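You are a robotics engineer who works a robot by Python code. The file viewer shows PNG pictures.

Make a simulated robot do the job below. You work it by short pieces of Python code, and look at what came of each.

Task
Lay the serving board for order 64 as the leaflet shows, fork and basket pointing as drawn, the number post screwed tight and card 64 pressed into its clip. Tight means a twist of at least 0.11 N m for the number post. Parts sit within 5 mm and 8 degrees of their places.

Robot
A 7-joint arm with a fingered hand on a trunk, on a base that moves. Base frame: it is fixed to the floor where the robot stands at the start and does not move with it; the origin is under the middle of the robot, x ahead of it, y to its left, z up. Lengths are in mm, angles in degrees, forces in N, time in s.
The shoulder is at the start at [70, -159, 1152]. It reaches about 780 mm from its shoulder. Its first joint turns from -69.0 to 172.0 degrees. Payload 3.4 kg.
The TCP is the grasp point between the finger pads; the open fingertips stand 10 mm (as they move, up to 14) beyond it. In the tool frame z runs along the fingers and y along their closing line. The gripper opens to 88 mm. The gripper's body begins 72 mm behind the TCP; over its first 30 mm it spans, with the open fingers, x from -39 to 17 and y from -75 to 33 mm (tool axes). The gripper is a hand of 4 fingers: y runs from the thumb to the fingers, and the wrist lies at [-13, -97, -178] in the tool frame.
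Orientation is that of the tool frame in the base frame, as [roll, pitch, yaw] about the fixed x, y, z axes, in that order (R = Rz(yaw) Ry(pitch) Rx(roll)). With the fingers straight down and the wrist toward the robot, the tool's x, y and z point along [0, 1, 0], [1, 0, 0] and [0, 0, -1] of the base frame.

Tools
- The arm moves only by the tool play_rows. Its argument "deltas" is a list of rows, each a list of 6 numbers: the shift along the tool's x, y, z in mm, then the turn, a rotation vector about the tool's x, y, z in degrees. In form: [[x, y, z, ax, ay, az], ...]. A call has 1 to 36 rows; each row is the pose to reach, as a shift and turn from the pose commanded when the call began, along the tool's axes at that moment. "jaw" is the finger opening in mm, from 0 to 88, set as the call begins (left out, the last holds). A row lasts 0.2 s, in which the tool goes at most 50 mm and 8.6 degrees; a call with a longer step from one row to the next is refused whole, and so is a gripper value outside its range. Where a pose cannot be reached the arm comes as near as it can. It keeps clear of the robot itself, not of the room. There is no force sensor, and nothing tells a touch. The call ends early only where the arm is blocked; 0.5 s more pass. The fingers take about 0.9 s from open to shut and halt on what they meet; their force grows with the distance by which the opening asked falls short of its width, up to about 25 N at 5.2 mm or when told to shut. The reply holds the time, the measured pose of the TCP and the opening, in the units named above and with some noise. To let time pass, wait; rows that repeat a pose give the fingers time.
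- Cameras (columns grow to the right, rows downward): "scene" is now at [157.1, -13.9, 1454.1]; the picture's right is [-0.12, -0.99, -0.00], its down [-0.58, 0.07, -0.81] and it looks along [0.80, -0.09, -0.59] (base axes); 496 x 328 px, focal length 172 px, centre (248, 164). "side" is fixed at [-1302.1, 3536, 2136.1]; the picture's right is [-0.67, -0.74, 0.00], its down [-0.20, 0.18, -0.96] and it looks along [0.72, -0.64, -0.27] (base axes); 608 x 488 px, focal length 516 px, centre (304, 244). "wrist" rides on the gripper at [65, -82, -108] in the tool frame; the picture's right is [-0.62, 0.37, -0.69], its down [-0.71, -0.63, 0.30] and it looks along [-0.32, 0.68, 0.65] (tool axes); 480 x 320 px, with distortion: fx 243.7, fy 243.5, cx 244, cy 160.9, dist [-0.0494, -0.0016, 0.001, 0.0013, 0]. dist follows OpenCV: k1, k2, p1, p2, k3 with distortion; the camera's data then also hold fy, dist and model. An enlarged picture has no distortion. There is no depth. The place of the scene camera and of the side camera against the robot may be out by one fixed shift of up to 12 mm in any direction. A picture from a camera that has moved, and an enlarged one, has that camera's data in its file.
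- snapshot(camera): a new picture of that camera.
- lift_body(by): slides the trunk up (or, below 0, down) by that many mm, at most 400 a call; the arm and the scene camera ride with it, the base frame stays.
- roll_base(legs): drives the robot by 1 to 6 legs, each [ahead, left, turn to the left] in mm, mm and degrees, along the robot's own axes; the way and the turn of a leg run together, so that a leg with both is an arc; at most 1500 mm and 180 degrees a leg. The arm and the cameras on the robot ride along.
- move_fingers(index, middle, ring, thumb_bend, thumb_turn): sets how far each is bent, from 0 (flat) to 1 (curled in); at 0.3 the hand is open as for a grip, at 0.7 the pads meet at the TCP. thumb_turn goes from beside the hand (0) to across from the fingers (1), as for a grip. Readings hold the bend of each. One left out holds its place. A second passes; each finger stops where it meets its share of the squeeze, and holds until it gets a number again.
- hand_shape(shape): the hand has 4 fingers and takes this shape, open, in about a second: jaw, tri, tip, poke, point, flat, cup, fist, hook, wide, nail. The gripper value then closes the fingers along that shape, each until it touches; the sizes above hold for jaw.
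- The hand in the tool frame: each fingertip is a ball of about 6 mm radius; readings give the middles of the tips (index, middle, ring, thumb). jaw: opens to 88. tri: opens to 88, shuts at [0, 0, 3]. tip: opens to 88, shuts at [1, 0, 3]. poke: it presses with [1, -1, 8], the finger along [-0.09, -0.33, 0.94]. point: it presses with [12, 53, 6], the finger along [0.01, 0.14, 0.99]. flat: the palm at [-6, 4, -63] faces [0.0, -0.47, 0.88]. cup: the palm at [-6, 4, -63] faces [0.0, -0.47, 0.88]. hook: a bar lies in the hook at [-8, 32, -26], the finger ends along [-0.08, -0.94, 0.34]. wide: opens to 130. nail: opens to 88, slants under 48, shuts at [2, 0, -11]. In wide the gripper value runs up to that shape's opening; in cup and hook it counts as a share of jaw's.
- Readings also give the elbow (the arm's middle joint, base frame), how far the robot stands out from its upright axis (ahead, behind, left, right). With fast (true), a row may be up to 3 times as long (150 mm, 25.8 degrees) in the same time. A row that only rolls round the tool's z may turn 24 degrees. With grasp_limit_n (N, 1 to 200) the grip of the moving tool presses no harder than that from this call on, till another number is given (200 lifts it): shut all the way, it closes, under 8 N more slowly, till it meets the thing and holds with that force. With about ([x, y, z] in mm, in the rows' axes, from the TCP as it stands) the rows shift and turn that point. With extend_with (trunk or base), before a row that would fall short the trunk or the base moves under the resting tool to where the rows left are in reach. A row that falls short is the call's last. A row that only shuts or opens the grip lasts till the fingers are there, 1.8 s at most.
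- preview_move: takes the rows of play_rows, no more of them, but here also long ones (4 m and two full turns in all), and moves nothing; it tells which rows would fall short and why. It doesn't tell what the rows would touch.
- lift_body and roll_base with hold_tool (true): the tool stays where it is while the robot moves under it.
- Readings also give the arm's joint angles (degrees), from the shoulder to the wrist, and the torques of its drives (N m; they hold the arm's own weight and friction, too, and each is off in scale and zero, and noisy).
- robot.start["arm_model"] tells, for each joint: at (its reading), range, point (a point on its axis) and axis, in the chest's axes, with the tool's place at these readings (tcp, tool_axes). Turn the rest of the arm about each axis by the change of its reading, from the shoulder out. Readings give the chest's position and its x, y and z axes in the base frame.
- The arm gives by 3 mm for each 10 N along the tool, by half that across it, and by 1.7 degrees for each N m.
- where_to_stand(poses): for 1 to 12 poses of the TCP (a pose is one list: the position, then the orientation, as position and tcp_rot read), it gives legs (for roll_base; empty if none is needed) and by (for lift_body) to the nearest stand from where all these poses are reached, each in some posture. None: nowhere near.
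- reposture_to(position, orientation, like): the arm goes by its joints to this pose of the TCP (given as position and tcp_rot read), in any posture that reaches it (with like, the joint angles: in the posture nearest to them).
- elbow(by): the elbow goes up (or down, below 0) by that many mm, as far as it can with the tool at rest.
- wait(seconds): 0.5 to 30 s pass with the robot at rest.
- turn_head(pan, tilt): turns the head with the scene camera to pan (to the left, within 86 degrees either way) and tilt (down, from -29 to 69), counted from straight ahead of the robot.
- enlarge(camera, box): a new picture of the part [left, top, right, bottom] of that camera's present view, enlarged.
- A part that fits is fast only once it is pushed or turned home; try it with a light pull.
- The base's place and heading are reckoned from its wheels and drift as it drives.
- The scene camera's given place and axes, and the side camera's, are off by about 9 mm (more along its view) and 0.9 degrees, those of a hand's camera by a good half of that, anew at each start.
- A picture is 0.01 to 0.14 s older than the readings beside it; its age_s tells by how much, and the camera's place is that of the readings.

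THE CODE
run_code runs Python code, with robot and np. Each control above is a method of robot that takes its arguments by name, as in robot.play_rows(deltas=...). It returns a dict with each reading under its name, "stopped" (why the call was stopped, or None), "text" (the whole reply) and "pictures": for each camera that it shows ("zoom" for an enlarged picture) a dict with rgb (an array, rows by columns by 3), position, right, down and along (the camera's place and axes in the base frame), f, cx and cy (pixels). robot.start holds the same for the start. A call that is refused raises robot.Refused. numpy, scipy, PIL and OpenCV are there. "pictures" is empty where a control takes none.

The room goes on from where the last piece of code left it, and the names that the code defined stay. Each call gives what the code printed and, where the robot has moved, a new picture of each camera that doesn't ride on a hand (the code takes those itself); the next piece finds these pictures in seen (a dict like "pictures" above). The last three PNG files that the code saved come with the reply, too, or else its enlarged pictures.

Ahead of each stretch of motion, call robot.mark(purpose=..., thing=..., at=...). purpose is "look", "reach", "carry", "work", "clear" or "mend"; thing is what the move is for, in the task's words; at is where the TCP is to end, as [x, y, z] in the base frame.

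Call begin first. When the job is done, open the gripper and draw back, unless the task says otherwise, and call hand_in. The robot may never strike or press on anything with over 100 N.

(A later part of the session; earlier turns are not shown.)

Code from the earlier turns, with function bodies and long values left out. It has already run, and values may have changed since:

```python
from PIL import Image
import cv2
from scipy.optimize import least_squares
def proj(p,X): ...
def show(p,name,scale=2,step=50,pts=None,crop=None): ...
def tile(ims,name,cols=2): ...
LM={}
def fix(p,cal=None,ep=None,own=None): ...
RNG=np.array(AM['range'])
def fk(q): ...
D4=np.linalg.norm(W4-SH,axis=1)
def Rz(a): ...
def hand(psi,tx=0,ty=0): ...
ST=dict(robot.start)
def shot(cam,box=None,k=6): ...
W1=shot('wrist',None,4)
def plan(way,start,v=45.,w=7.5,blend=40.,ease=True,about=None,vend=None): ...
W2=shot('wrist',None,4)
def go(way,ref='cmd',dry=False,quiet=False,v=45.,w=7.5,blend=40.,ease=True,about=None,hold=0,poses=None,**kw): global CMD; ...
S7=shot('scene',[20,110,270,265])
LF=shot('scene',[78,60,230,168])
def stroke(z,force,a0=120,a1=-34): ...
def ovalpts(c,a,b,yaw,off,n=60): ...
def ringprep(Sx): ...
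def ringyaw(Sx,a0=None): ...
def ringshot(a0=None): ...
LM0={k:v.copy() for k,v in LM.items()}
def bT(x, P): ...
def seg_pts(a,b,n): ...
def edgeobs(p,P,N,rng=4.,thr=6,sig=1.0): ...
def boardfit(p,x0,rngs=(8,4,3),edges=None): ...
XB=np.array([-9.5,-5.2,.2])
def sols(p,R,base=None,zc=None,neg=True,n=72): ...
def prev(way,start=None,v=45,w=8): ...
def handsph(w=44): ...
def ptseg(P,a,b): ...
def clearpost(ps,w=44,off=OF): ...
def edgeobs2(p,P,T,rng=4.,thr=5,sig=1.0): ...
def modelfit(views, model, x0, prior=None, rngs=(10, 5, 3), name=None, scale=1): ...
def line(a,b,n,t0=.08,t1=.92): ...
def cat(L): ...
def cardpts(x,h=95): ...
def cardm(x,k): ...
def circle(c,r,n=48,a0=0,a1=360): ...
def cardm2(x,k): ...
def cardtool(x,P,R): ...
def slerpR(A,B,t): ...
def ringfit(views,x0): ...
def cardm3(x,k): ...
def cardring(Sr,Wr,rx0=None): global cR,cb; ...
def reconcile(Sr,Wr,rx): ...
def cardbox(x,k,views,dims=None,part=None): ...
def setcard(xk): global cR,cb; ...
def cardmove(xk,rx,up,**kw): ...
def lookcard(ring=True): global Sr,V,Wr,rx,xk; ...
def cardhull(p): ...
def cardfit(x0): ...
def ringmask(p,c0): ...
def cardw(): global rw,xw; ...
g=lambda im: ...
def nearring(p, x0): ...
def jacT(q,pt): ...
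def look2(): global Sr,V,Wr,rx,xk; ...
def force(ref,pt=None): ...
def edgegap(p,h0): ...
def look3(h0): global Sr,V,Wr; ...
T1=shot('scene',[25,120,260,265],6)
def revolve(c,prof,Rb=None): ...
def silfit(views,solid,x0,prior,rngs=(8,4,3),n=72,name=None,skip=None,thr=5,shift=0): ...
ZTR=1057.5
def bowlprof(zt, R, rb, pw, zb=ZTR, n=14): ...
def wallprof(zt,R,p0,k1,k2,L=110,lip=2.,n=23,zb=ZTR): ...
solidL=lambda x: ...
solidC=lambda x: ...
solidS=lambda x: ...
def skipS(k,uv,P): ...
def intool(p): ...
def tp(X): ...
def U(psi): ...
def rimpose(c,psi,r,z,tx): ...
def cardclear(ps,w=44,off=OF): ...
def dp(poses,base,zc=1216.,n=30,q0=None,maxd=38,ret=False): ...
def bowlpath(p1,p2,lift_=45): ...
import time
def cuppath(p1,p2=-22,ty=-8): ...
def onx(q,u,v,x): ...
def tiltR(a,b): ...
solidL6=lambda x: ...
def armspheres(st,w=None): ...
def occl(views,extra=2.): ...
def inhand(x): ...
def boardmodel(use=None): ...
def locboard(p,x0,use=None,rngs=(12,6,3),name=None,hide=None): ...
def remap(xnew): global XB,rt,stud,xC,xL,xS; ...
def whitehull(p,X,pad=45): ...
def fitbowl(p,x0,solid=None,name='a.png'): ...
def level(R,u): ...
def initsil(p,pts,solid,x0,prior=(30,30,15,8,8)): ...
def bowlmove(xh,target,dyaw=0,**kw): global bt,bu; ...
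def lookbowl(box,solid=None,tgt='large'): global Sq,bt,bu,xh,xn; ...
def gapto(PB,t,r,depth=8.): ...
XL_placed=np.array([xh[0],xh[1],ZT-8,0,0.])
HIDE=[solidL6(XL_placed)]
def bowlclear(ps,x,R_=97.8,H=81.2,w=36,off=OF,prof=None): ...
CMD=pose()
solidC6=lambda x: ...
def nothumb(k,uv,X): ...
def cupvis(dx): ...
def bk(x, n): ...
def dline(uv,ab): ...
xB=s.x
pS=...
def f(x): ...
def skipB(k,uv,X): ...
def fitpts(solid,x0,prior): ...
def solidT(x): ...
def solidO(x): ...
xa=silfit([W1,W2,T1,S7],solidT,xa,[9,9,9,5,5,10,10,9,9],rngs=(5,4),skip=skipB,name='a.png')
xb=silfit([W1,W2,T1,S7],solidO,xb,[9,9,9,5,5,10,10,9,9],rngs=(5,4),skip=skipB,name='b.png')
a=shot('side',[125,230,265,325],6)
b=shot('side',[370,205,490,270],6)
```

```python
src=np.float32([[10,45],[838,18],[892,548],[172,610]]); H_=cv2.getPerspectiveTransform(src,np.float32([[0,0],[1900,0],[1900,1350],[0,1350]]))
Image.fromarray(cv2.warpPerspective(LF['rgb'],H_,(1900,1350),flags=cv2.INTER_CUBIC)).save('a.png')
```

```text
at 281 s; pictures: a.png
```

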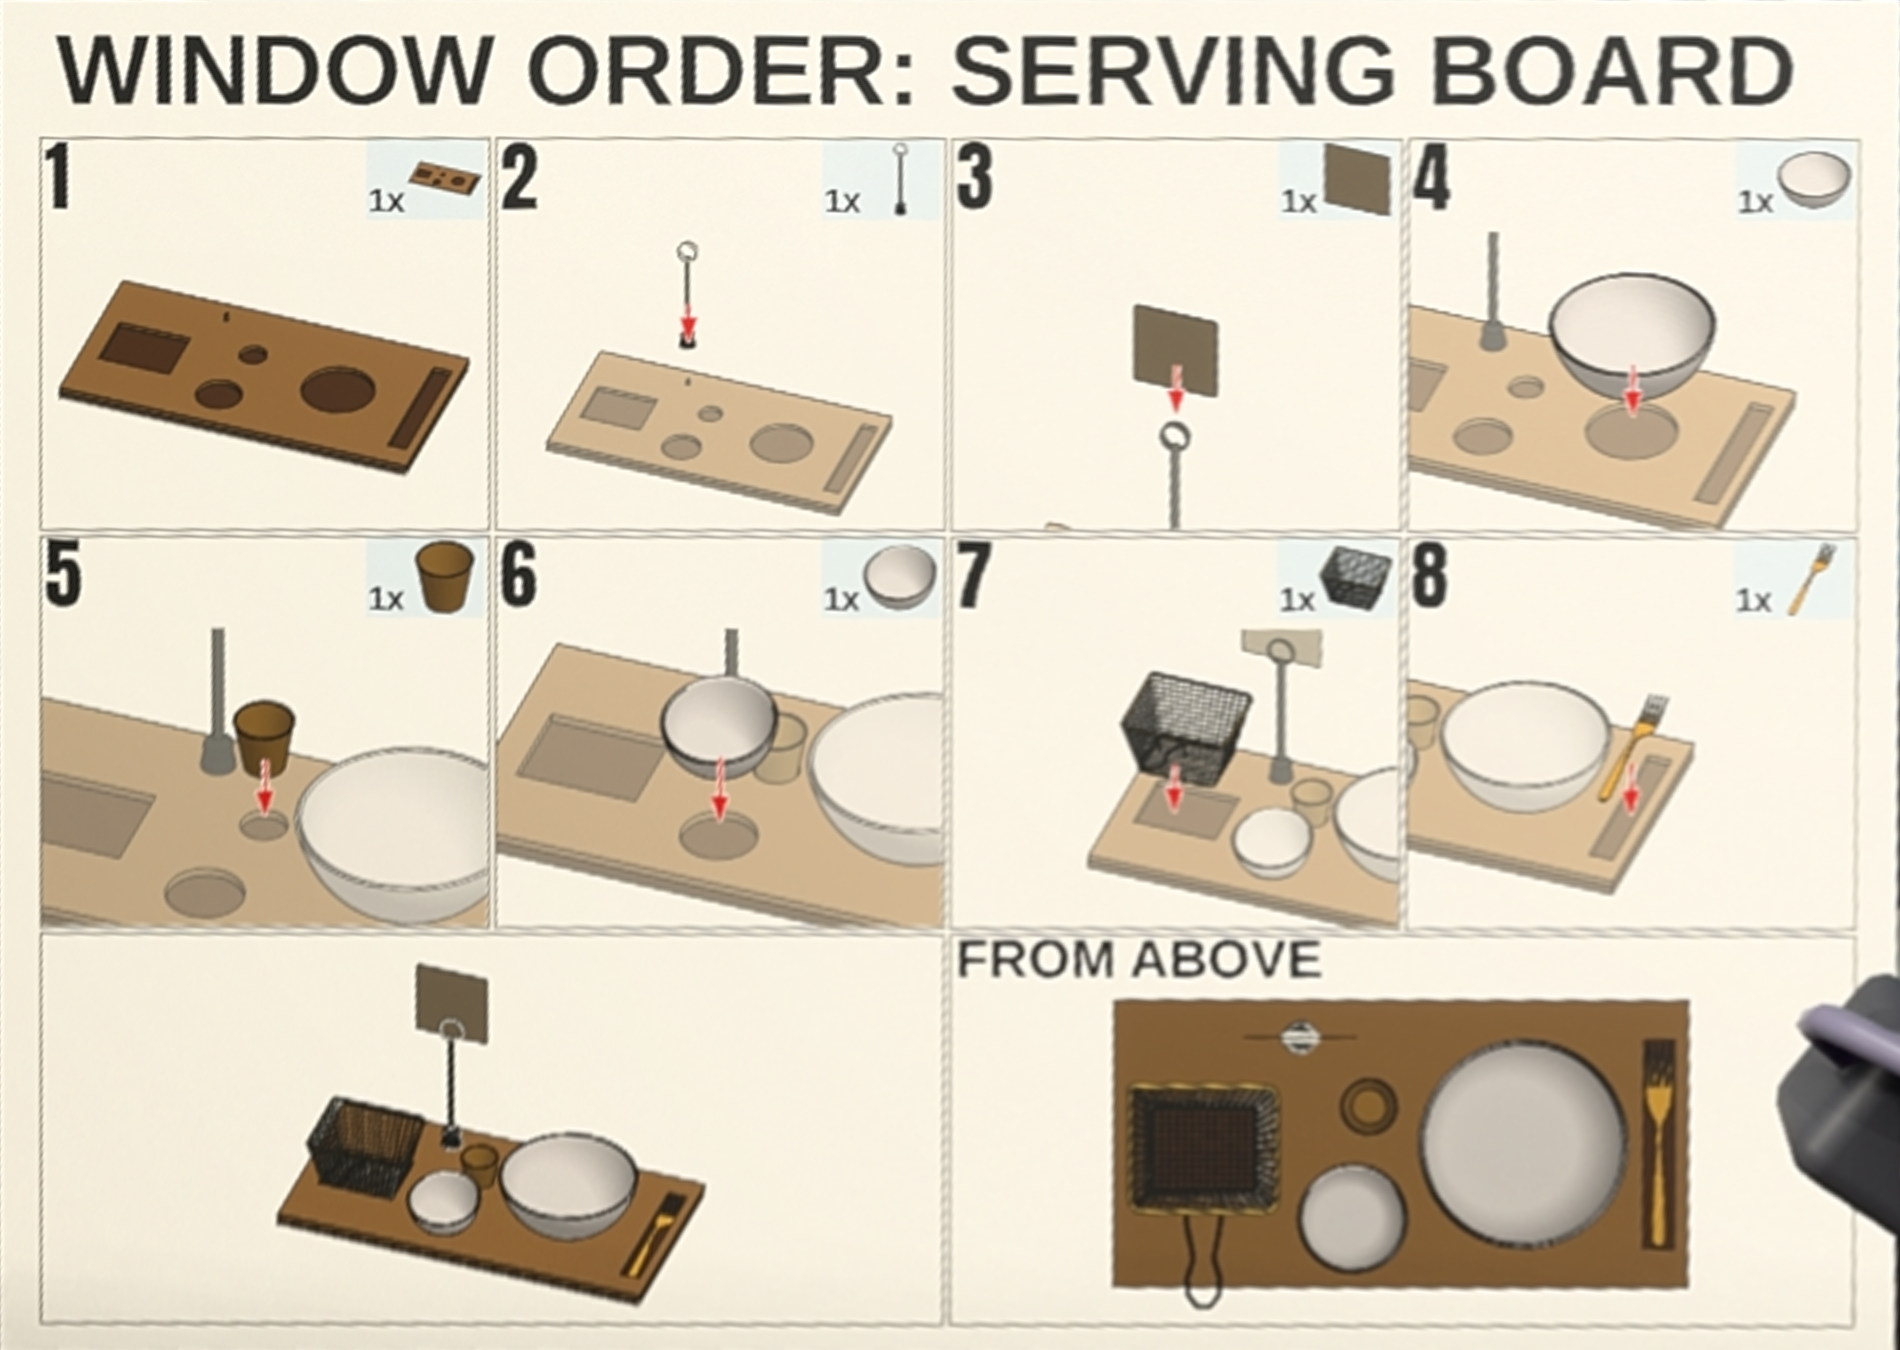

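```python
sc_=np.array([976.,192.]); rS=LM['small']; rBc=np.mean([LM[n] for n in('rBL','rBR','rFR','rFL')],0); YB=np.degrees(np.arctan2(*(LM['rBL']-LM['rFL']+LM['rBR']-LM['rFR'])[1::-1])); print(rS,rBc,YB)
def keys_small(p1,p2): return [(np.r_[sc_,1092],hand(p1)),(np.r_[sc_,1150],hand(p1))],[(np.r_[rS[:2],1135],hand(p2)),(np.r_[rS[:2],1097],hand(p2))]
def keys_bask(side):
    ps_,r=(0,52.) if side=='F' else (90,62.)
    return [rimpose(xB,xB[2]+ps_,r,z,33) for z in(1111,1160)],[rimpose(rBc,YB+ps_,r,z,33) for z in(1160,1116)]
def marg(poses,base):
    return min([max([m for m,q,e,J in sols(p,R,base,1216,n=18) if q[0]>40]+[-1]) for p,R in poses])
def okbase(b):
    return max((Rz(b[2])@[125,s*170,0]+[b[0],b[1],0])@U(-8.6) for s in(-1,1))<=512
t0=time.time(); res=[]
for th in(-20,-5,10,25):
  for x in(290,330,370,410):
    for y in(40,100,160,220,280):
        b=(x,y,th)
        if not okbase(b): continue
        a,c=keys_small(50,-118); m1,m2=marg(a,b),marg(c,b)
        if m1<5: continue
        row=[round(m1),round(m2)]
        for s in'FL': a,c=keys_bask(s); row+=[round(marg(a,b)),round(marg(c,b))]
        print(b,row)
print(time.time()-t0)
```

```text
[ 538.49 -453.17 1070.75] [ 624.71 -325.55 1070.75] -8.804550799664261
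(370, 160, -20) [7, 24, -1, 26, -1, 17]
(370, 220, -20) [18, 30, -1, 34, -1, 14]
(370, 280, -20) [25, 40, -1, 22, -1, 21]
(330, 160, -5) [25, 33, -1, 30, -1, 15]
(330, 220, -5) [35, 41, -1, 35, -1, 17]
(330, 280, -5) [42, 51, 18, -1, 10, 18]
(370, 40, -5) [12, 12, -1, 12, -1, 4]
(370, 100, -5) [26, 25, -1, 16, -1, 4]
(370, 160, -5) [37, 35, 4, 29, -1, 11]
(370, 220, -5) [46, 42, 21, 32, 7, 12]
(370, 280, -5) [52, 51, 27, 31, 21, 13]
(410, 220, -5) [53, 45, 28, 34, 15, 7]
(410, 280, -5) [51, 50, 32, 30, 25, 8]
(290, 100, 10) [25, 34, -1, 31, -1, 12]
(290, 160, 10) [38, 46, -1, 36, -1, 17]
(290, 220, 10) [43, 49, -1, 31, -1, 16]
(290, 280, 10) [44, 48, 28, -1, 25, 18]
(330, 40, 10) [32, 16, -1, 20, -1, 9]
(330, 100, 10) [45, 29, -1, 29, -1, 10]
(330, 160, 10) [54, 44, 23, 32, -1, 14]
(330, 220, 10) [55, 47, 30, 29, 23, 16]
(330, 280, 10) [52, 44, 35, 19, 33, 15]
(370, 220, 10) [52, 45, 33, 30, 28, 14]
(370, 280, 10) [53, 40, 33, 25, 37, 14]
(290, 40, 25) [45, 23, -1, 32, -1, 14]
(290, 100, 25) [53, 37, -1, 34, -1, 10]
(290, 160, 25) [51, 39, 30, 30, 23, 11]
(290, 220, 25) [48, 39, 35, 23, 32, 14]
(290, 280, 25) [45, 37, 33, -1, 36, 16]
(330, 100, 25) [57, 33, 30, 33, 17, 7]
(330, 160, 25) [55, 38, 35, 27, 29, 7]
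(330, 220, 25) [52, 41, 32, 26, 34, 8]
(330, 280, 25) [47, 38, 27, -1, 33, 11]
10.933213949203491
at 281 s; pictures: none, as the robot has not moved
```

```python
p=shot('scene'); print(p['rgb'].shape)
show(p,'a.png',scale=0.6 if p['rgb'].shape[1]>2000 else 1,step=0)
p2=robot.snapshot(camera='side')['pictures']['side']; Image.fromarray(p2['rgb']).resize((1216,976)).save('b.png')
print(xa,sc_,rS,xB,rBc,XB,YB)
```

```text
(1966, 2974, 3)
[ 967.1   195.23 1109.74   51.3    10.46   24.72   26.54    3.89    9.99] [976. 192.] [ 538.49 -453.17 1070.75] [ 856.81  266.3   -11.36 1138.76  118.44  138.73   80.59  100.91] [ 624.71 -325.55 1070.75] [-11.76  -7.68  -0.24] -8.804550799664261
at 281 s; pictures: a.png, b.png
```

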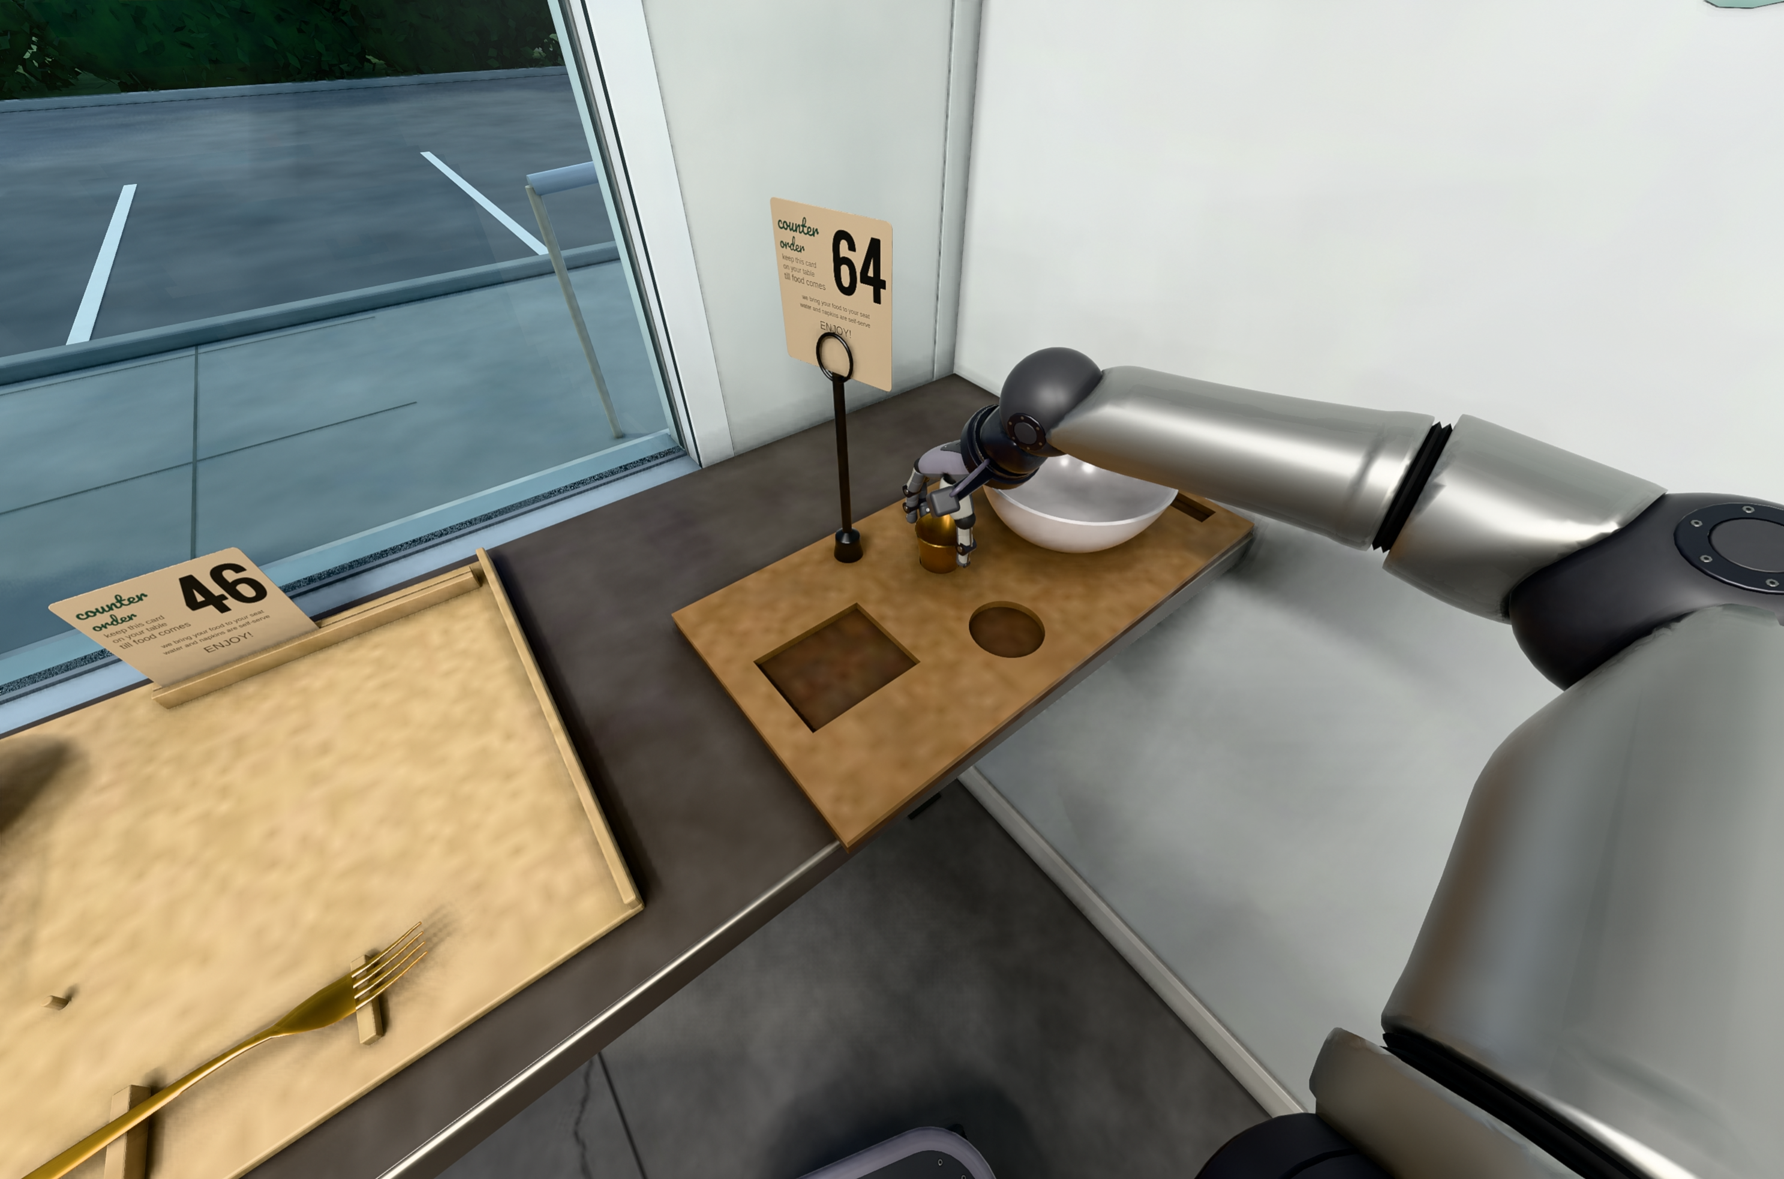

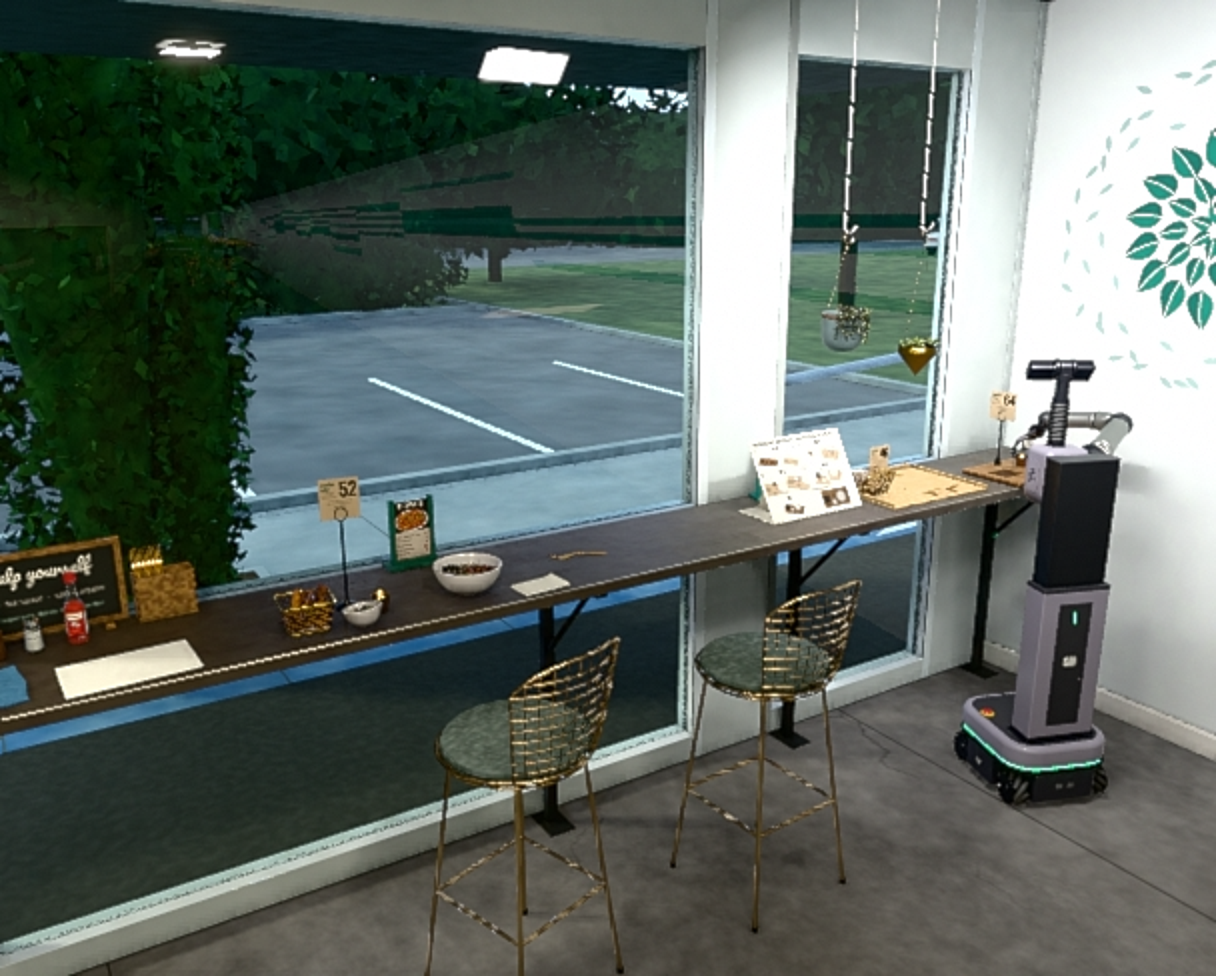

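```python
def legto(b1,b0=None):
    b0=np.array(b0 or ST['robot x, y, heading'],float); th=np.radians(b1[2]-b0[2]); d=(Rz(-b0[2])@np.r_[np.array(b1[:2])-b0[:2],0])[:2]
    V=np.eye(2) if abs(th)<1e-6 else np.array([[np.sin(th),-(1-np.cos(th))],[1-np.cos(th),np.sin(th)]])/th
    v=np.linalg.solve(V,d); return [float(v[0]),float(v[1]),float(np.degrees(th))]
def basepath(leg,b0=None,n=9):
    b0=np.array(b0 or ST['robot x, y, heading'],float); out=[]
    for t in np.linspace(0,1,n):
        th=np.radians(leg[2]*t); V=np.eye(2) if abs(th)<1e-6 else np.array([[np.sin(th),-(1-np.cos(th))],[1-np.cos(th),np.sin(th)]])/th
        d=Rz(b0[2])@np.r_[V@np.array(leg[:2])*t,0]; out.append(np.array([b0[0]+d[0],b0[1]+d[1],b0[2]+leg[2]*t]))
    return out
def ride(pR,b0,b1): 
    Rd=Rz(b1[2]-b0[2]); return Rd@(pR[0]-[b0[0],b0[1],0])+[b1[0],b1[1],0],Rd@pR[1]
B1=(330,220,10); leg=legto(B1); print(leg); bp=basepath(leg)
print([round(max((Rz(b[2])@[125,s*170,0]+[b[0],b[1],0])@U(-8.6) for s in(-1,1))) for b in bp])
OF=np.zeros(3)
way=[(CMD[0]+[0,0,45],CMD[1]),(np.array([600,-470,1185.]),hand(-8)),(np.array([545,-465,1192.]),hand(10))]
ps=plan(way,CMD,35,7.5,25)
print('card',cardclear(ps,64,np.array([3,2,-2])),'bowl',bowlclear(ps,XL_placed,w=64,off=np.array([3,2,-2])))
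go(way,dry=True,v=35,blend=25)
rp=[ride(ps[-1],bp[0],b) for b in bp]; print([r[0].round() for r in rp]); print('card',cardclear(rp,140,np.zeros(3)))
way2=[(np.r_[sc_,1160],hand(50)),(np.r_[sc_,1092],hand(50)),(np.r_[sc_,1160],hand(50)),(np.array([820,-20,1180]),hand(-10)),(np.array([600,-290,1170]),hand(-80)),(np.r_[rS[:2],1135],hand(-122)),(np.r_[rS[:2],1097],hand(-122))]
ps2=plan(way2,rp[-1],45,8,20,False); print(len(ps2),dp(ps2,B1))
for (q,e),(p,R) in list(zip(dp(ps2,B1,ret=True),ps2))[::3]: print(p.round(),q.round(),e.round())
```

```text
[33.90100241389205, 232.28548977045665, 40.2]
[433, 436, 435, 431, 423, 433, 448, 459, 466]
card [55, 42, 34, 36, 44, 59, 66] bowl [23, 41, 49, 57, 60, 65, 67]
7 rows; every row is in reach
fingertips at the last pose, as now bent (base frame): [[584.0, -450.0, 1187.0], [587.0, -465.0, 1187.0], [546.0, -487.0, 1239.0], [510.0, -472.0, 1188.0]]
[array([ 545., -465., 1192.]), array([ 602., -414., 1192.]), array([ 654., -359., 1192.]), array([ 702., -299., 1192.]), array([ 744., -235., 1192.]), array([ 780., -168., 1192.]), array([ 810.,  -98., 1192.]), array([ 834.,  -25., 1192.]), array([ 851.,   49., 1192.])]
card [57, 22, 32, 41, 86, 142, 202, 268, 339]
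30 (3, 30)
[ 880.   82. 1185.] [127.  66.  69.  93. -66. -67. -15.] [ 582. -145. 1291.]
[ 966.  181. 1162.] [127.  36.  50.  69. -43. -52. -24.] [ 651.  -34. 1344.]
[ 976.  192. 1142.] [128.  30.  38.  67. -29. -46. -31.] [ 656.   -7. 1355.]
[ 922.  119. 1167.] [152.  -4. -20.  92.  52. -41. -67.] [ 576.  114. 1452.]
[ 861.   35. 1175.] [161. -13. -33. 111.  62. -37. -63.] [ 530.  143. 1469.]
[ 795.  -51. 1179.] [163. -19. -48. 122.  63. -34. -55.] [ 512.  163. 1470.]
[ 720. -143. 1175.] [159. -18. -64. 128.  60. -31. -47.] [ 523.  156. 1468.]
[ 646. -234. 1172.] [144. -10. -85. 125.  67. -37. -44.] [ 587.  128. 1442.]
[ 586. -326. 1162.] [129.   7. -97. 114.  71. -42. -29.] [ 644.   51. 1392.]
[ 552. -418. 1143.] [ 114.   28. -101.   91.   68.  -52.    2.] [ 660.  -42. 1317.]
at 281 s; pictures: scene, side
```

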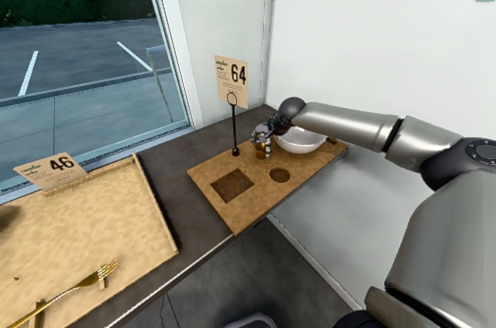

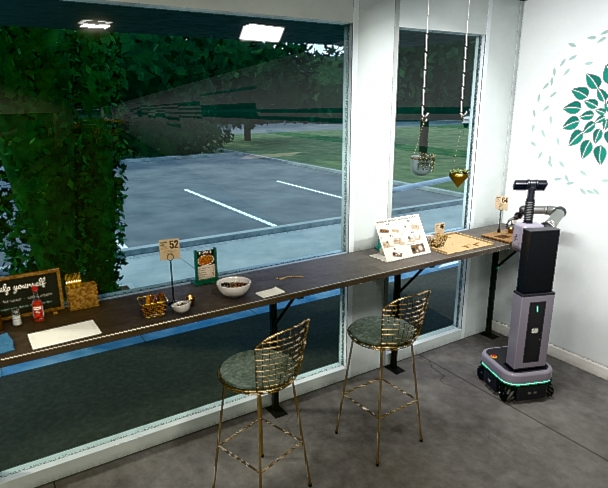

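```python
import time
print(RNG.T,D4.max())
def smallpath(p1,p2,n=9):
    W=[(np.r_[sc_,1092],hand(p1)),(np.r_[sc_,1165],hand(p1))]
    for t in np.linspace(0,1,n)[1:]:
        P=(1-t)**2*np.r_[sc_,1165]+2*t*(1-t)*np.array([800,-150,1190])+t*t*np.r_[rS[:2],1150]; W.append((P,hand(p1+(p2-p1)*t)))
    return W+[(np.r_[rS[:2],1097],hand(p2))]
t0=time.time()
for b in [(330,220,10),(330,160,10),(370,160,-5),(370,120,-9),(345,120,-18)]:
    print(b,okbase(b),[(p1,dp(smallpath(p1,p1-168),b,n=24)[0]) for p1 in (50,70,90,110)],round(time.time()-t0,1))
```

```text
[[ -66.  -23. -147.    2. -164. -115. -172.]
 [ 170.  147.  147.  144.  164.  115.  172.]] 574.5547118330485
(330, 220, 10) True [(50, 9), (70, 11), (90, -1), (110, -1)] 0.5
(330, 160, 10) True [(50, 3), (70, 5), (90, -1), (110, -1)] 1.0
(370, 160, -5) True [(50, -1), (70, -1), (90, -1), (110, -1)] 1.3
(370, 120, -9) True [(50, -1), (70, -1), (90, -1), (110, -1)] 1.6
(345, 120, -18) True [(50, -1), (70, -1), (90, -1), (110, -1)] 1.6
at 281 s; pictures: none, as the robot has not moved
```

```python
def bestq(p,R,b):
    s=[(m,q,e) for m,q,e,J in sols(p,R,b,1216,n=36) if q[0]>40]
    return max(s,key=lambda a:a[0]) if s else (-1,np.zeros(7),np.zeros(3))
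for b in [(330,220,10),(257,2,-30)]:
    print(b)
    for ps_ in range(-140,30,20):
        m,q,e=bestq(np.r_[rS[:2],1120],hand(ps_),b); print('  place',ps_,round(m),q.round(),e.round())
for b in [(330,220,10),(370,300,-5),(330,300,20)]:
    print(b)
    for ps_ in range(30,170,20):
        m,q,e=bestq(np.r_[sc_,1120],hand(ps_),b); print('  pick',ps_,round(m),q.round(),e.round())
```

```text
(330, 220, 10)
  place -140 51 [115.  40. -96.  71.  43. -59.  46.] [ 636.  -89. 1302.]
  place -120 49 [115.  37. -98.  81.  60. -50.  15.] [ 643.  -77. 1308.]
  place -100 47 [ 118.   37. -100.   87.   79.  -48.  -19.] [ 638.  -78. 1317.]
  place -80 45 [ 123.   39. -102.   88.   92.  -54.  -49.] [ 622.  -91. 1329.]
  place -60 42 [ 120.   46. -105.   84.  103.  -69.  -70.] [ 610. -113. 1312.]
  place -40 36 [ 128.   51. -108.   76.  102.  -79.  -86.] [ 580. -135. 1318.]
  place -20 27 [ 137.   58. -113.   64.   98.  -88.  -98.] [ 546. -158. 1315.]
  place 0 26 [ 91. 120. 112.  46. -73. -89. -62.] [ 354. -195. 1226.]
  place 20 -1 [0. 0. 0. 0. 0. 0. 0.] [0. 0. 0.]
(257, 2, -30)
  place -140 25 [145.  22.  21.  94. -60. -89. 141.] [ 339. -339. 1417.]
  place -120 22 [148.  30.  26. 104. -74. -86. 132.] [ 306. -358. 1414.]
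  place -100 24 [144.  47.  39. 112. -93. -91. 120.] [ 262. -405. 1369.]
  place -80 25 [ 143.   58.   44.  119. -103.  -87.  102.] [ 225. -424. 1335.]
  place -60 22 [ 136.   70.   55.  122. -110.  -82.   80.] [ 192. -437. 1289.]
  place -40 22 [ 143.   76.   48.  122. -105.  -70.   57.] [ 165. -434. 1277.]
  place -20 26 [ 90.  82. 106. 118. -99. -71.  28.] [ 159. -439. 1224.]
  place 0 32 [133.  81.  59. 112. -80. -61.  -1.] [ 153. -435. 1251.]
  place 20 41 [112.  79.  80. 103. -67. -67. -28.] [ 169. -441. 1242.]
(330, 220, 10)
  pick 30 58 [112.  41.  70.  77. -82. -53.  16.] [ 666.  -47. 1294.]
  pick 50 59 [108.  40.  74.  69. -66. -56. -16.] [ 673.  -42. 1282.]
  pick 70 52 [114.  32.  57.  54. -34. -61. -53.] [ 680.   -7. 1303.]
  pick 90 26 [104.  21.  67.  28. -33. -84. -76.] [ 700.   46. 1271.]
  pick 110 -1 [0. 0. 0. 0. 0. 0. 0.] [0. 0. 0.]
  pick 130 -1 [0. 0. 0. 0. 0. 0. 0.] [0. 0. 0.]
  pick 150 -1 [0. 0. 0. 0. 0. 0. 0.] [0. 0. 0.]
(370, 300, -5)
  pick 30 58 [106.  35.  80.  78. -82. -55.   9.] [ 649.  -21. 1281.]
  pick 50 55 [103.  33.  83.  69. -66. -60. -23.] [ 658.  -13. 1270.]
  pick 70 48 [110.  25.  66.  53. -36. -66. -57.] [ 671.   23. 1294.]
  pick 90 24 [104.  11.  64.  26. -26. -88. -83.] [ 696.   84. 1272.]
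  pick 110 -1 [0. 0. 0. 0. 0. 0. 0.] [0. 0. 0.]
  pick 130 -1 [0. 0. 0. 0. 0. 0. 0.] [0. 0. 0.]
  pick 150 -1 [0. 0. 0. 0. 0. 0. 0.] [0. 0. 0.]
(330, 300, 20)
  pick 30 54 [116.  68.  71.  86. -85. -59.   8.] [ 648.  -17. 1265.]
  pick 50 51 [108.  66.  81.  76. -71. -64. -23.] [ 658.   -9. 1254.]
  pick 70 48 [120.  58.  56.  63. -43. -67. -55.] [ 672.   19. 1288.]
  pick 90 35 [124.  39.  21.  44.  -2. -80. -91.] [ 696.   86. 1318.]
  pick 110 -1 [0. 0. 0. 0. 0. 0. 0.] [0. 0. 0.]
  pick 130 -1 [0. 0. 0. 0. 0. 0. 0.] [0. 0. 0.]
  pick 150 -1 [0. 0. 0. 0. 0. 0. 0.] [0. 0. 0.]
at 281 s; pictures: none, as the robot has not moved
```

```python
def bestn(p,R,b,n=36):
    s=[(m,q,e) for m,q,e,J in sols(p,R,b,1216,n=n) if q[0]>40 and q[2]>-10 and q[4]<20]
    return max(s,key=lambda a:a[0]) if s else (-1,np.zeros(7),np.zeros(3))
for b in [(330,220,10),(290,160,0),(320,160,-10)]:
    print(b, 'pick',[round(bestn(np.r_[sc_,1100],hand(a),b)[0]) for a in (40,50,60,70,80)])
    for P in [(900,80,1180),(830,-30,1180),(750,-150,1180),(660,-260,1180),(590,-360,1170),(538,-453,1150),(538,-453,1097)]:
        print('  ',P,[round(bestn(np.array(P,float),hand(a),b)[0]) for a in range(40,-150,-20)])
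```

```text
(330, 220, 10) pick [61, 61, 60, 54, 44]
   (900, 80, 1180) [46, 45, 38, 35, 30, 25, 25, 24, 11, -1]
   (830, -30, 1180) [37, -1, -1, 19, 15, 11, 13, 14, 18, 16]
   (750, -150, 1180) [27, 34, 30, 25, 15, 4, -1, -1, -1, 2]
   (660, -260, 1180) [24, 23, 22, 21, 20, 18, 16, 8, -1, -1]
   (590, -360, 1170) [21, 22, 20, 19, 17, 17, 17, 16, 15, 8]
   (538, -453, 1150) [-1, -1, 26, 24, 22, 20, 20, 20, 21, 17]
   (538, -453, 1097) [-1, -1, 26, 21, 20, 17, 17, 19, 23, 24]
(290, 160, 0) pick [27, -1, -1, -1, -1]
   (900, 80, 1180) [52, 51, 47, 41, 36, 26, 17, -1, -1, -1]
   (830, -30, 1180) [48, 45, 41, 35, 30, 28, 26, 24, 15, 2]
   (750, -150, 1180) [37, 28, 17, 24, 21, 17, 13, 16, 18, 20]
   (660, -260, 1180) [27, 31, 30, 27, 20, 9, -1, -1, -1, 5]
   (590, -360, 1170) [21, 28, 30, 29, 27, 25, 17, 6, -1, -1]
   (538, -453, 1150) [10, 27, 30, 28, 27, 26, 27, 20, 11, -1]
   (538, -453, 1097) [23, 33, 29, 24, 22, 23, 27, 27, 20, 2]
(320, 160, -10) pick [16, -1, -1, -1, -1]
   (900, 80, 1180) [49, 49, 45, 38, 30, 21, 10, -1, -1, -1]
   (830, -30, 1180) [52, 44, 41, 36, 32, 28, 27, 20, 13, 2]
   (750, -150, 1180) [43, 36, 30, 27, 25, 21, 18, 19, 19, 19]
   (660, -260, 1180) [-1, 33, 31, 19, 2, 6, 3, 6, 6, 11]
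   (590, -360, 1170) [15, 26, 33, 35, 30, 22, 7, -1, -1, -1]
   (538, -453, 1150) [6, 24, 32, 35, 33, 33, 27, 16, -1, -1]
   (538, -453, 1097) [19, 35, 36, 31, 30, 31, 34, 23, 11, -1]
at 281 s; pictures: none, as the robot has not moved
```

```python
B0=ST['robot x, y, heading']
def tob0(W,b): return [ride(w,b,B0) for w in W]
wS=[(np.r_[sc_,1160],hand(55)),(np.r_[sc_,1092],hand(55)),(np.r_[sc_,1160],hand(55)),(np.array([860,20,1180.]),hand(30)),(np.array([740,-165,1180.]),hand(-5)),(np.array([610,-330,1175.]),hand(-65)),(np.r_[rS[:2],1150],hand(-113)),(np.r_[rS[:2],1097],hand(-113))]
r,pp=prev(way+tob0(wS,B1))
print(dp(plan(wS[1:],wS[0],45,8,20,False),B1,n=48))
for side in 'FL':
    k1,k2=keys_bask(side)
    mid=[(np.array([(k1[1][0][0]+k2[0][0][0])/2+30,-20,1200]),k1[1][1])]
    W=k1+mid+k2; print(side,dp(plan(W[1:],W[0],45,8,20,False),B1,n=48),[ (round(bestn(p,R,B1)[0])) for p,R in W]); prev(way+tob0(W[1:2]+W,B1))
```

```text
36 every row is in reach
fingertips at the last pose, as now bent (base frame): [[-44.0, -673.0, 1092.0], [-51.0, -660.0, 1092.0], [-18.0, -627.0, 1144.0], [21.0, -631.0, 1093.0]]
(12, 28)
F (17, 17) [35, 30, 17, 2, 14]
31 every row is in reach
fingertips at the last pose, as now bent (base frame): [[195.0, -664.0, 1093.0], [184.0, -673.0, 1093.0], [168.0, -677.0, 1161.0], [147.0, -621.0, 1136.0]]
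L (11, 17) [28, 24, 13, 14, 21]
29 every row is in reach
fingertips at the last pose, as now bent (base frame): [[199.0, -539.0, 1094.0], [209.0, -550.0, 1094.0], [212.0, -566.0, 1161.0], [156.0, -587.0, 1137.0]]
at 281 s; pictures: scene, side
```

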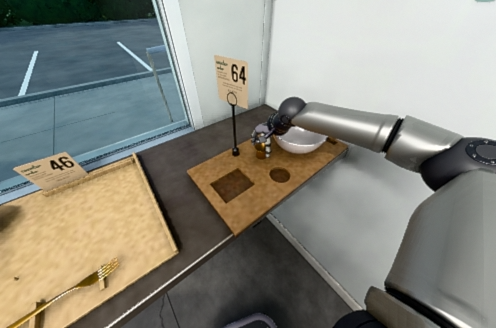

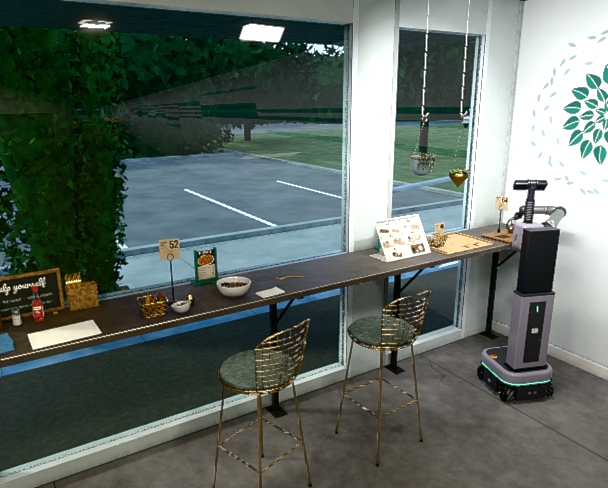

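```python
way=[(CMD[0]+[0,0,45],CMD[1]),(np.array([595,-472,1185.]),hand(-8)),(np.array([530,-468,1192.]),hand(12))]
ps=plan(way,CMD,35,7.5,25); rp=[ride(ps[-1],bp[0],b) for b in bp]; print(cardclear(ps,64,np.array([3,2,-2])),cardclear(rp,64,np.zeros(3)),rp[-1][0])
robot.mark(purpose='clear',thing='brass cup',at=[530,-468,1192])
go(way,v=35,blend=25)
print(ST['elbow'])
```

```text
[54, 42, 35, 41, 53, 73, 81] [84, 31, 31, 39, 76, 131, 191, 255, 325] [ 841.45   37.12 1192.  ]
{'time': 283.5, 'position': [533.5, -468.1, 1191.4], 'tcp_rot': [-179.8, 0.0, 102.2], 'width': 65.6, 'bend': [0.4, 0.41, 0.95, 0.41, 0.99], 'fingertips': [[6.6, 37.2, 4.3], [-7.0, 38.0, 3.8], [-21.3, -6.2, -47.0], [0.7, -38.8, 3.1]], 'joint angles': [142.0, 74.3, 57.1, 99.3, -62.2, -70.6, -19.9], 'joint torques': [5.26, -8.31, 5.92, -0.63, 0.13, 0.38, -0.02], 'elbow': [169.7, -438.1, 1285.1], 'chest position': [260.1, -2.5, 1216.7], 'robot x, y, heading': [257.4, 1.8, -30.2]}
meas-cmd [ 3.5 -0.1 -0.6] [-0.04  0.2   0.2 ]
[169.7, -438.1, 1285.1]
at 284 s; pictures: scene, side
```

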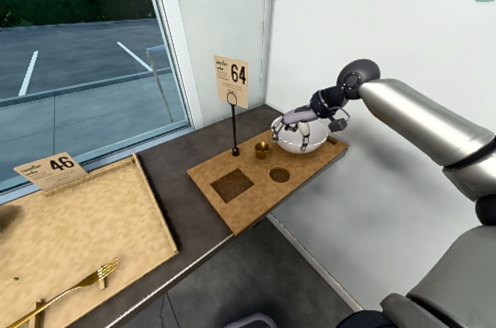

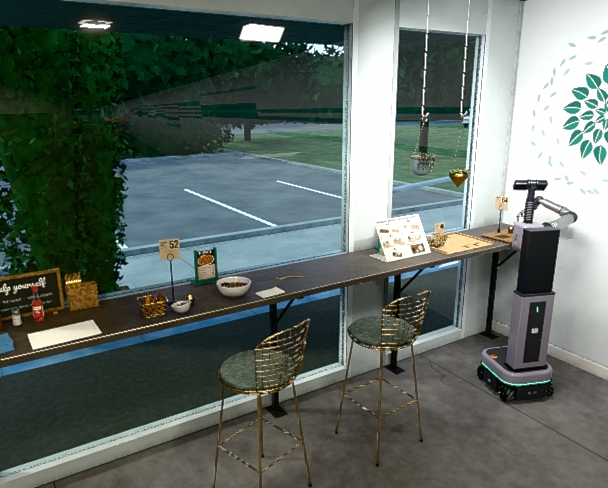

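```python
SA=shot('scene'); WA=shot('wrist',k=3)
xn=locboard(SA,XB,hide=HIDE,rngs=(6,3)); print('board',xn,XB)
xc=silfit([SA],solidC6,[639.5,-484,1062.7,0,0],[5,5,.3,2,2],rngs=(8,4,3),name='c.png'); print('cup off',xc[:3]-bT(xn,LM0['cup'])[0] if 'cup' in LM0 else LM0.keys())
show(SA,'a.png',1.6,0,crop=(1050,500,2150,1450)); show(WA,'b.png',1,0)
```

```text
fit [-11.57  -7.69  -0.15] sd [0.12 0.08 0.05] n [85] med 0.15
board [-11.57  -7.69  -0.15] [-11.76  -7.68  -0.24]
fit [ 642.08 -492.99 1062.66  -20.1    -7.66] 
 sd [0.4  0.59 0.31 0.71 0.58] n [56] med 0.66
cup off [ 2.41 -9.02 -8.09]
at 284 s; pictures: c.png, a.png, b.png
```

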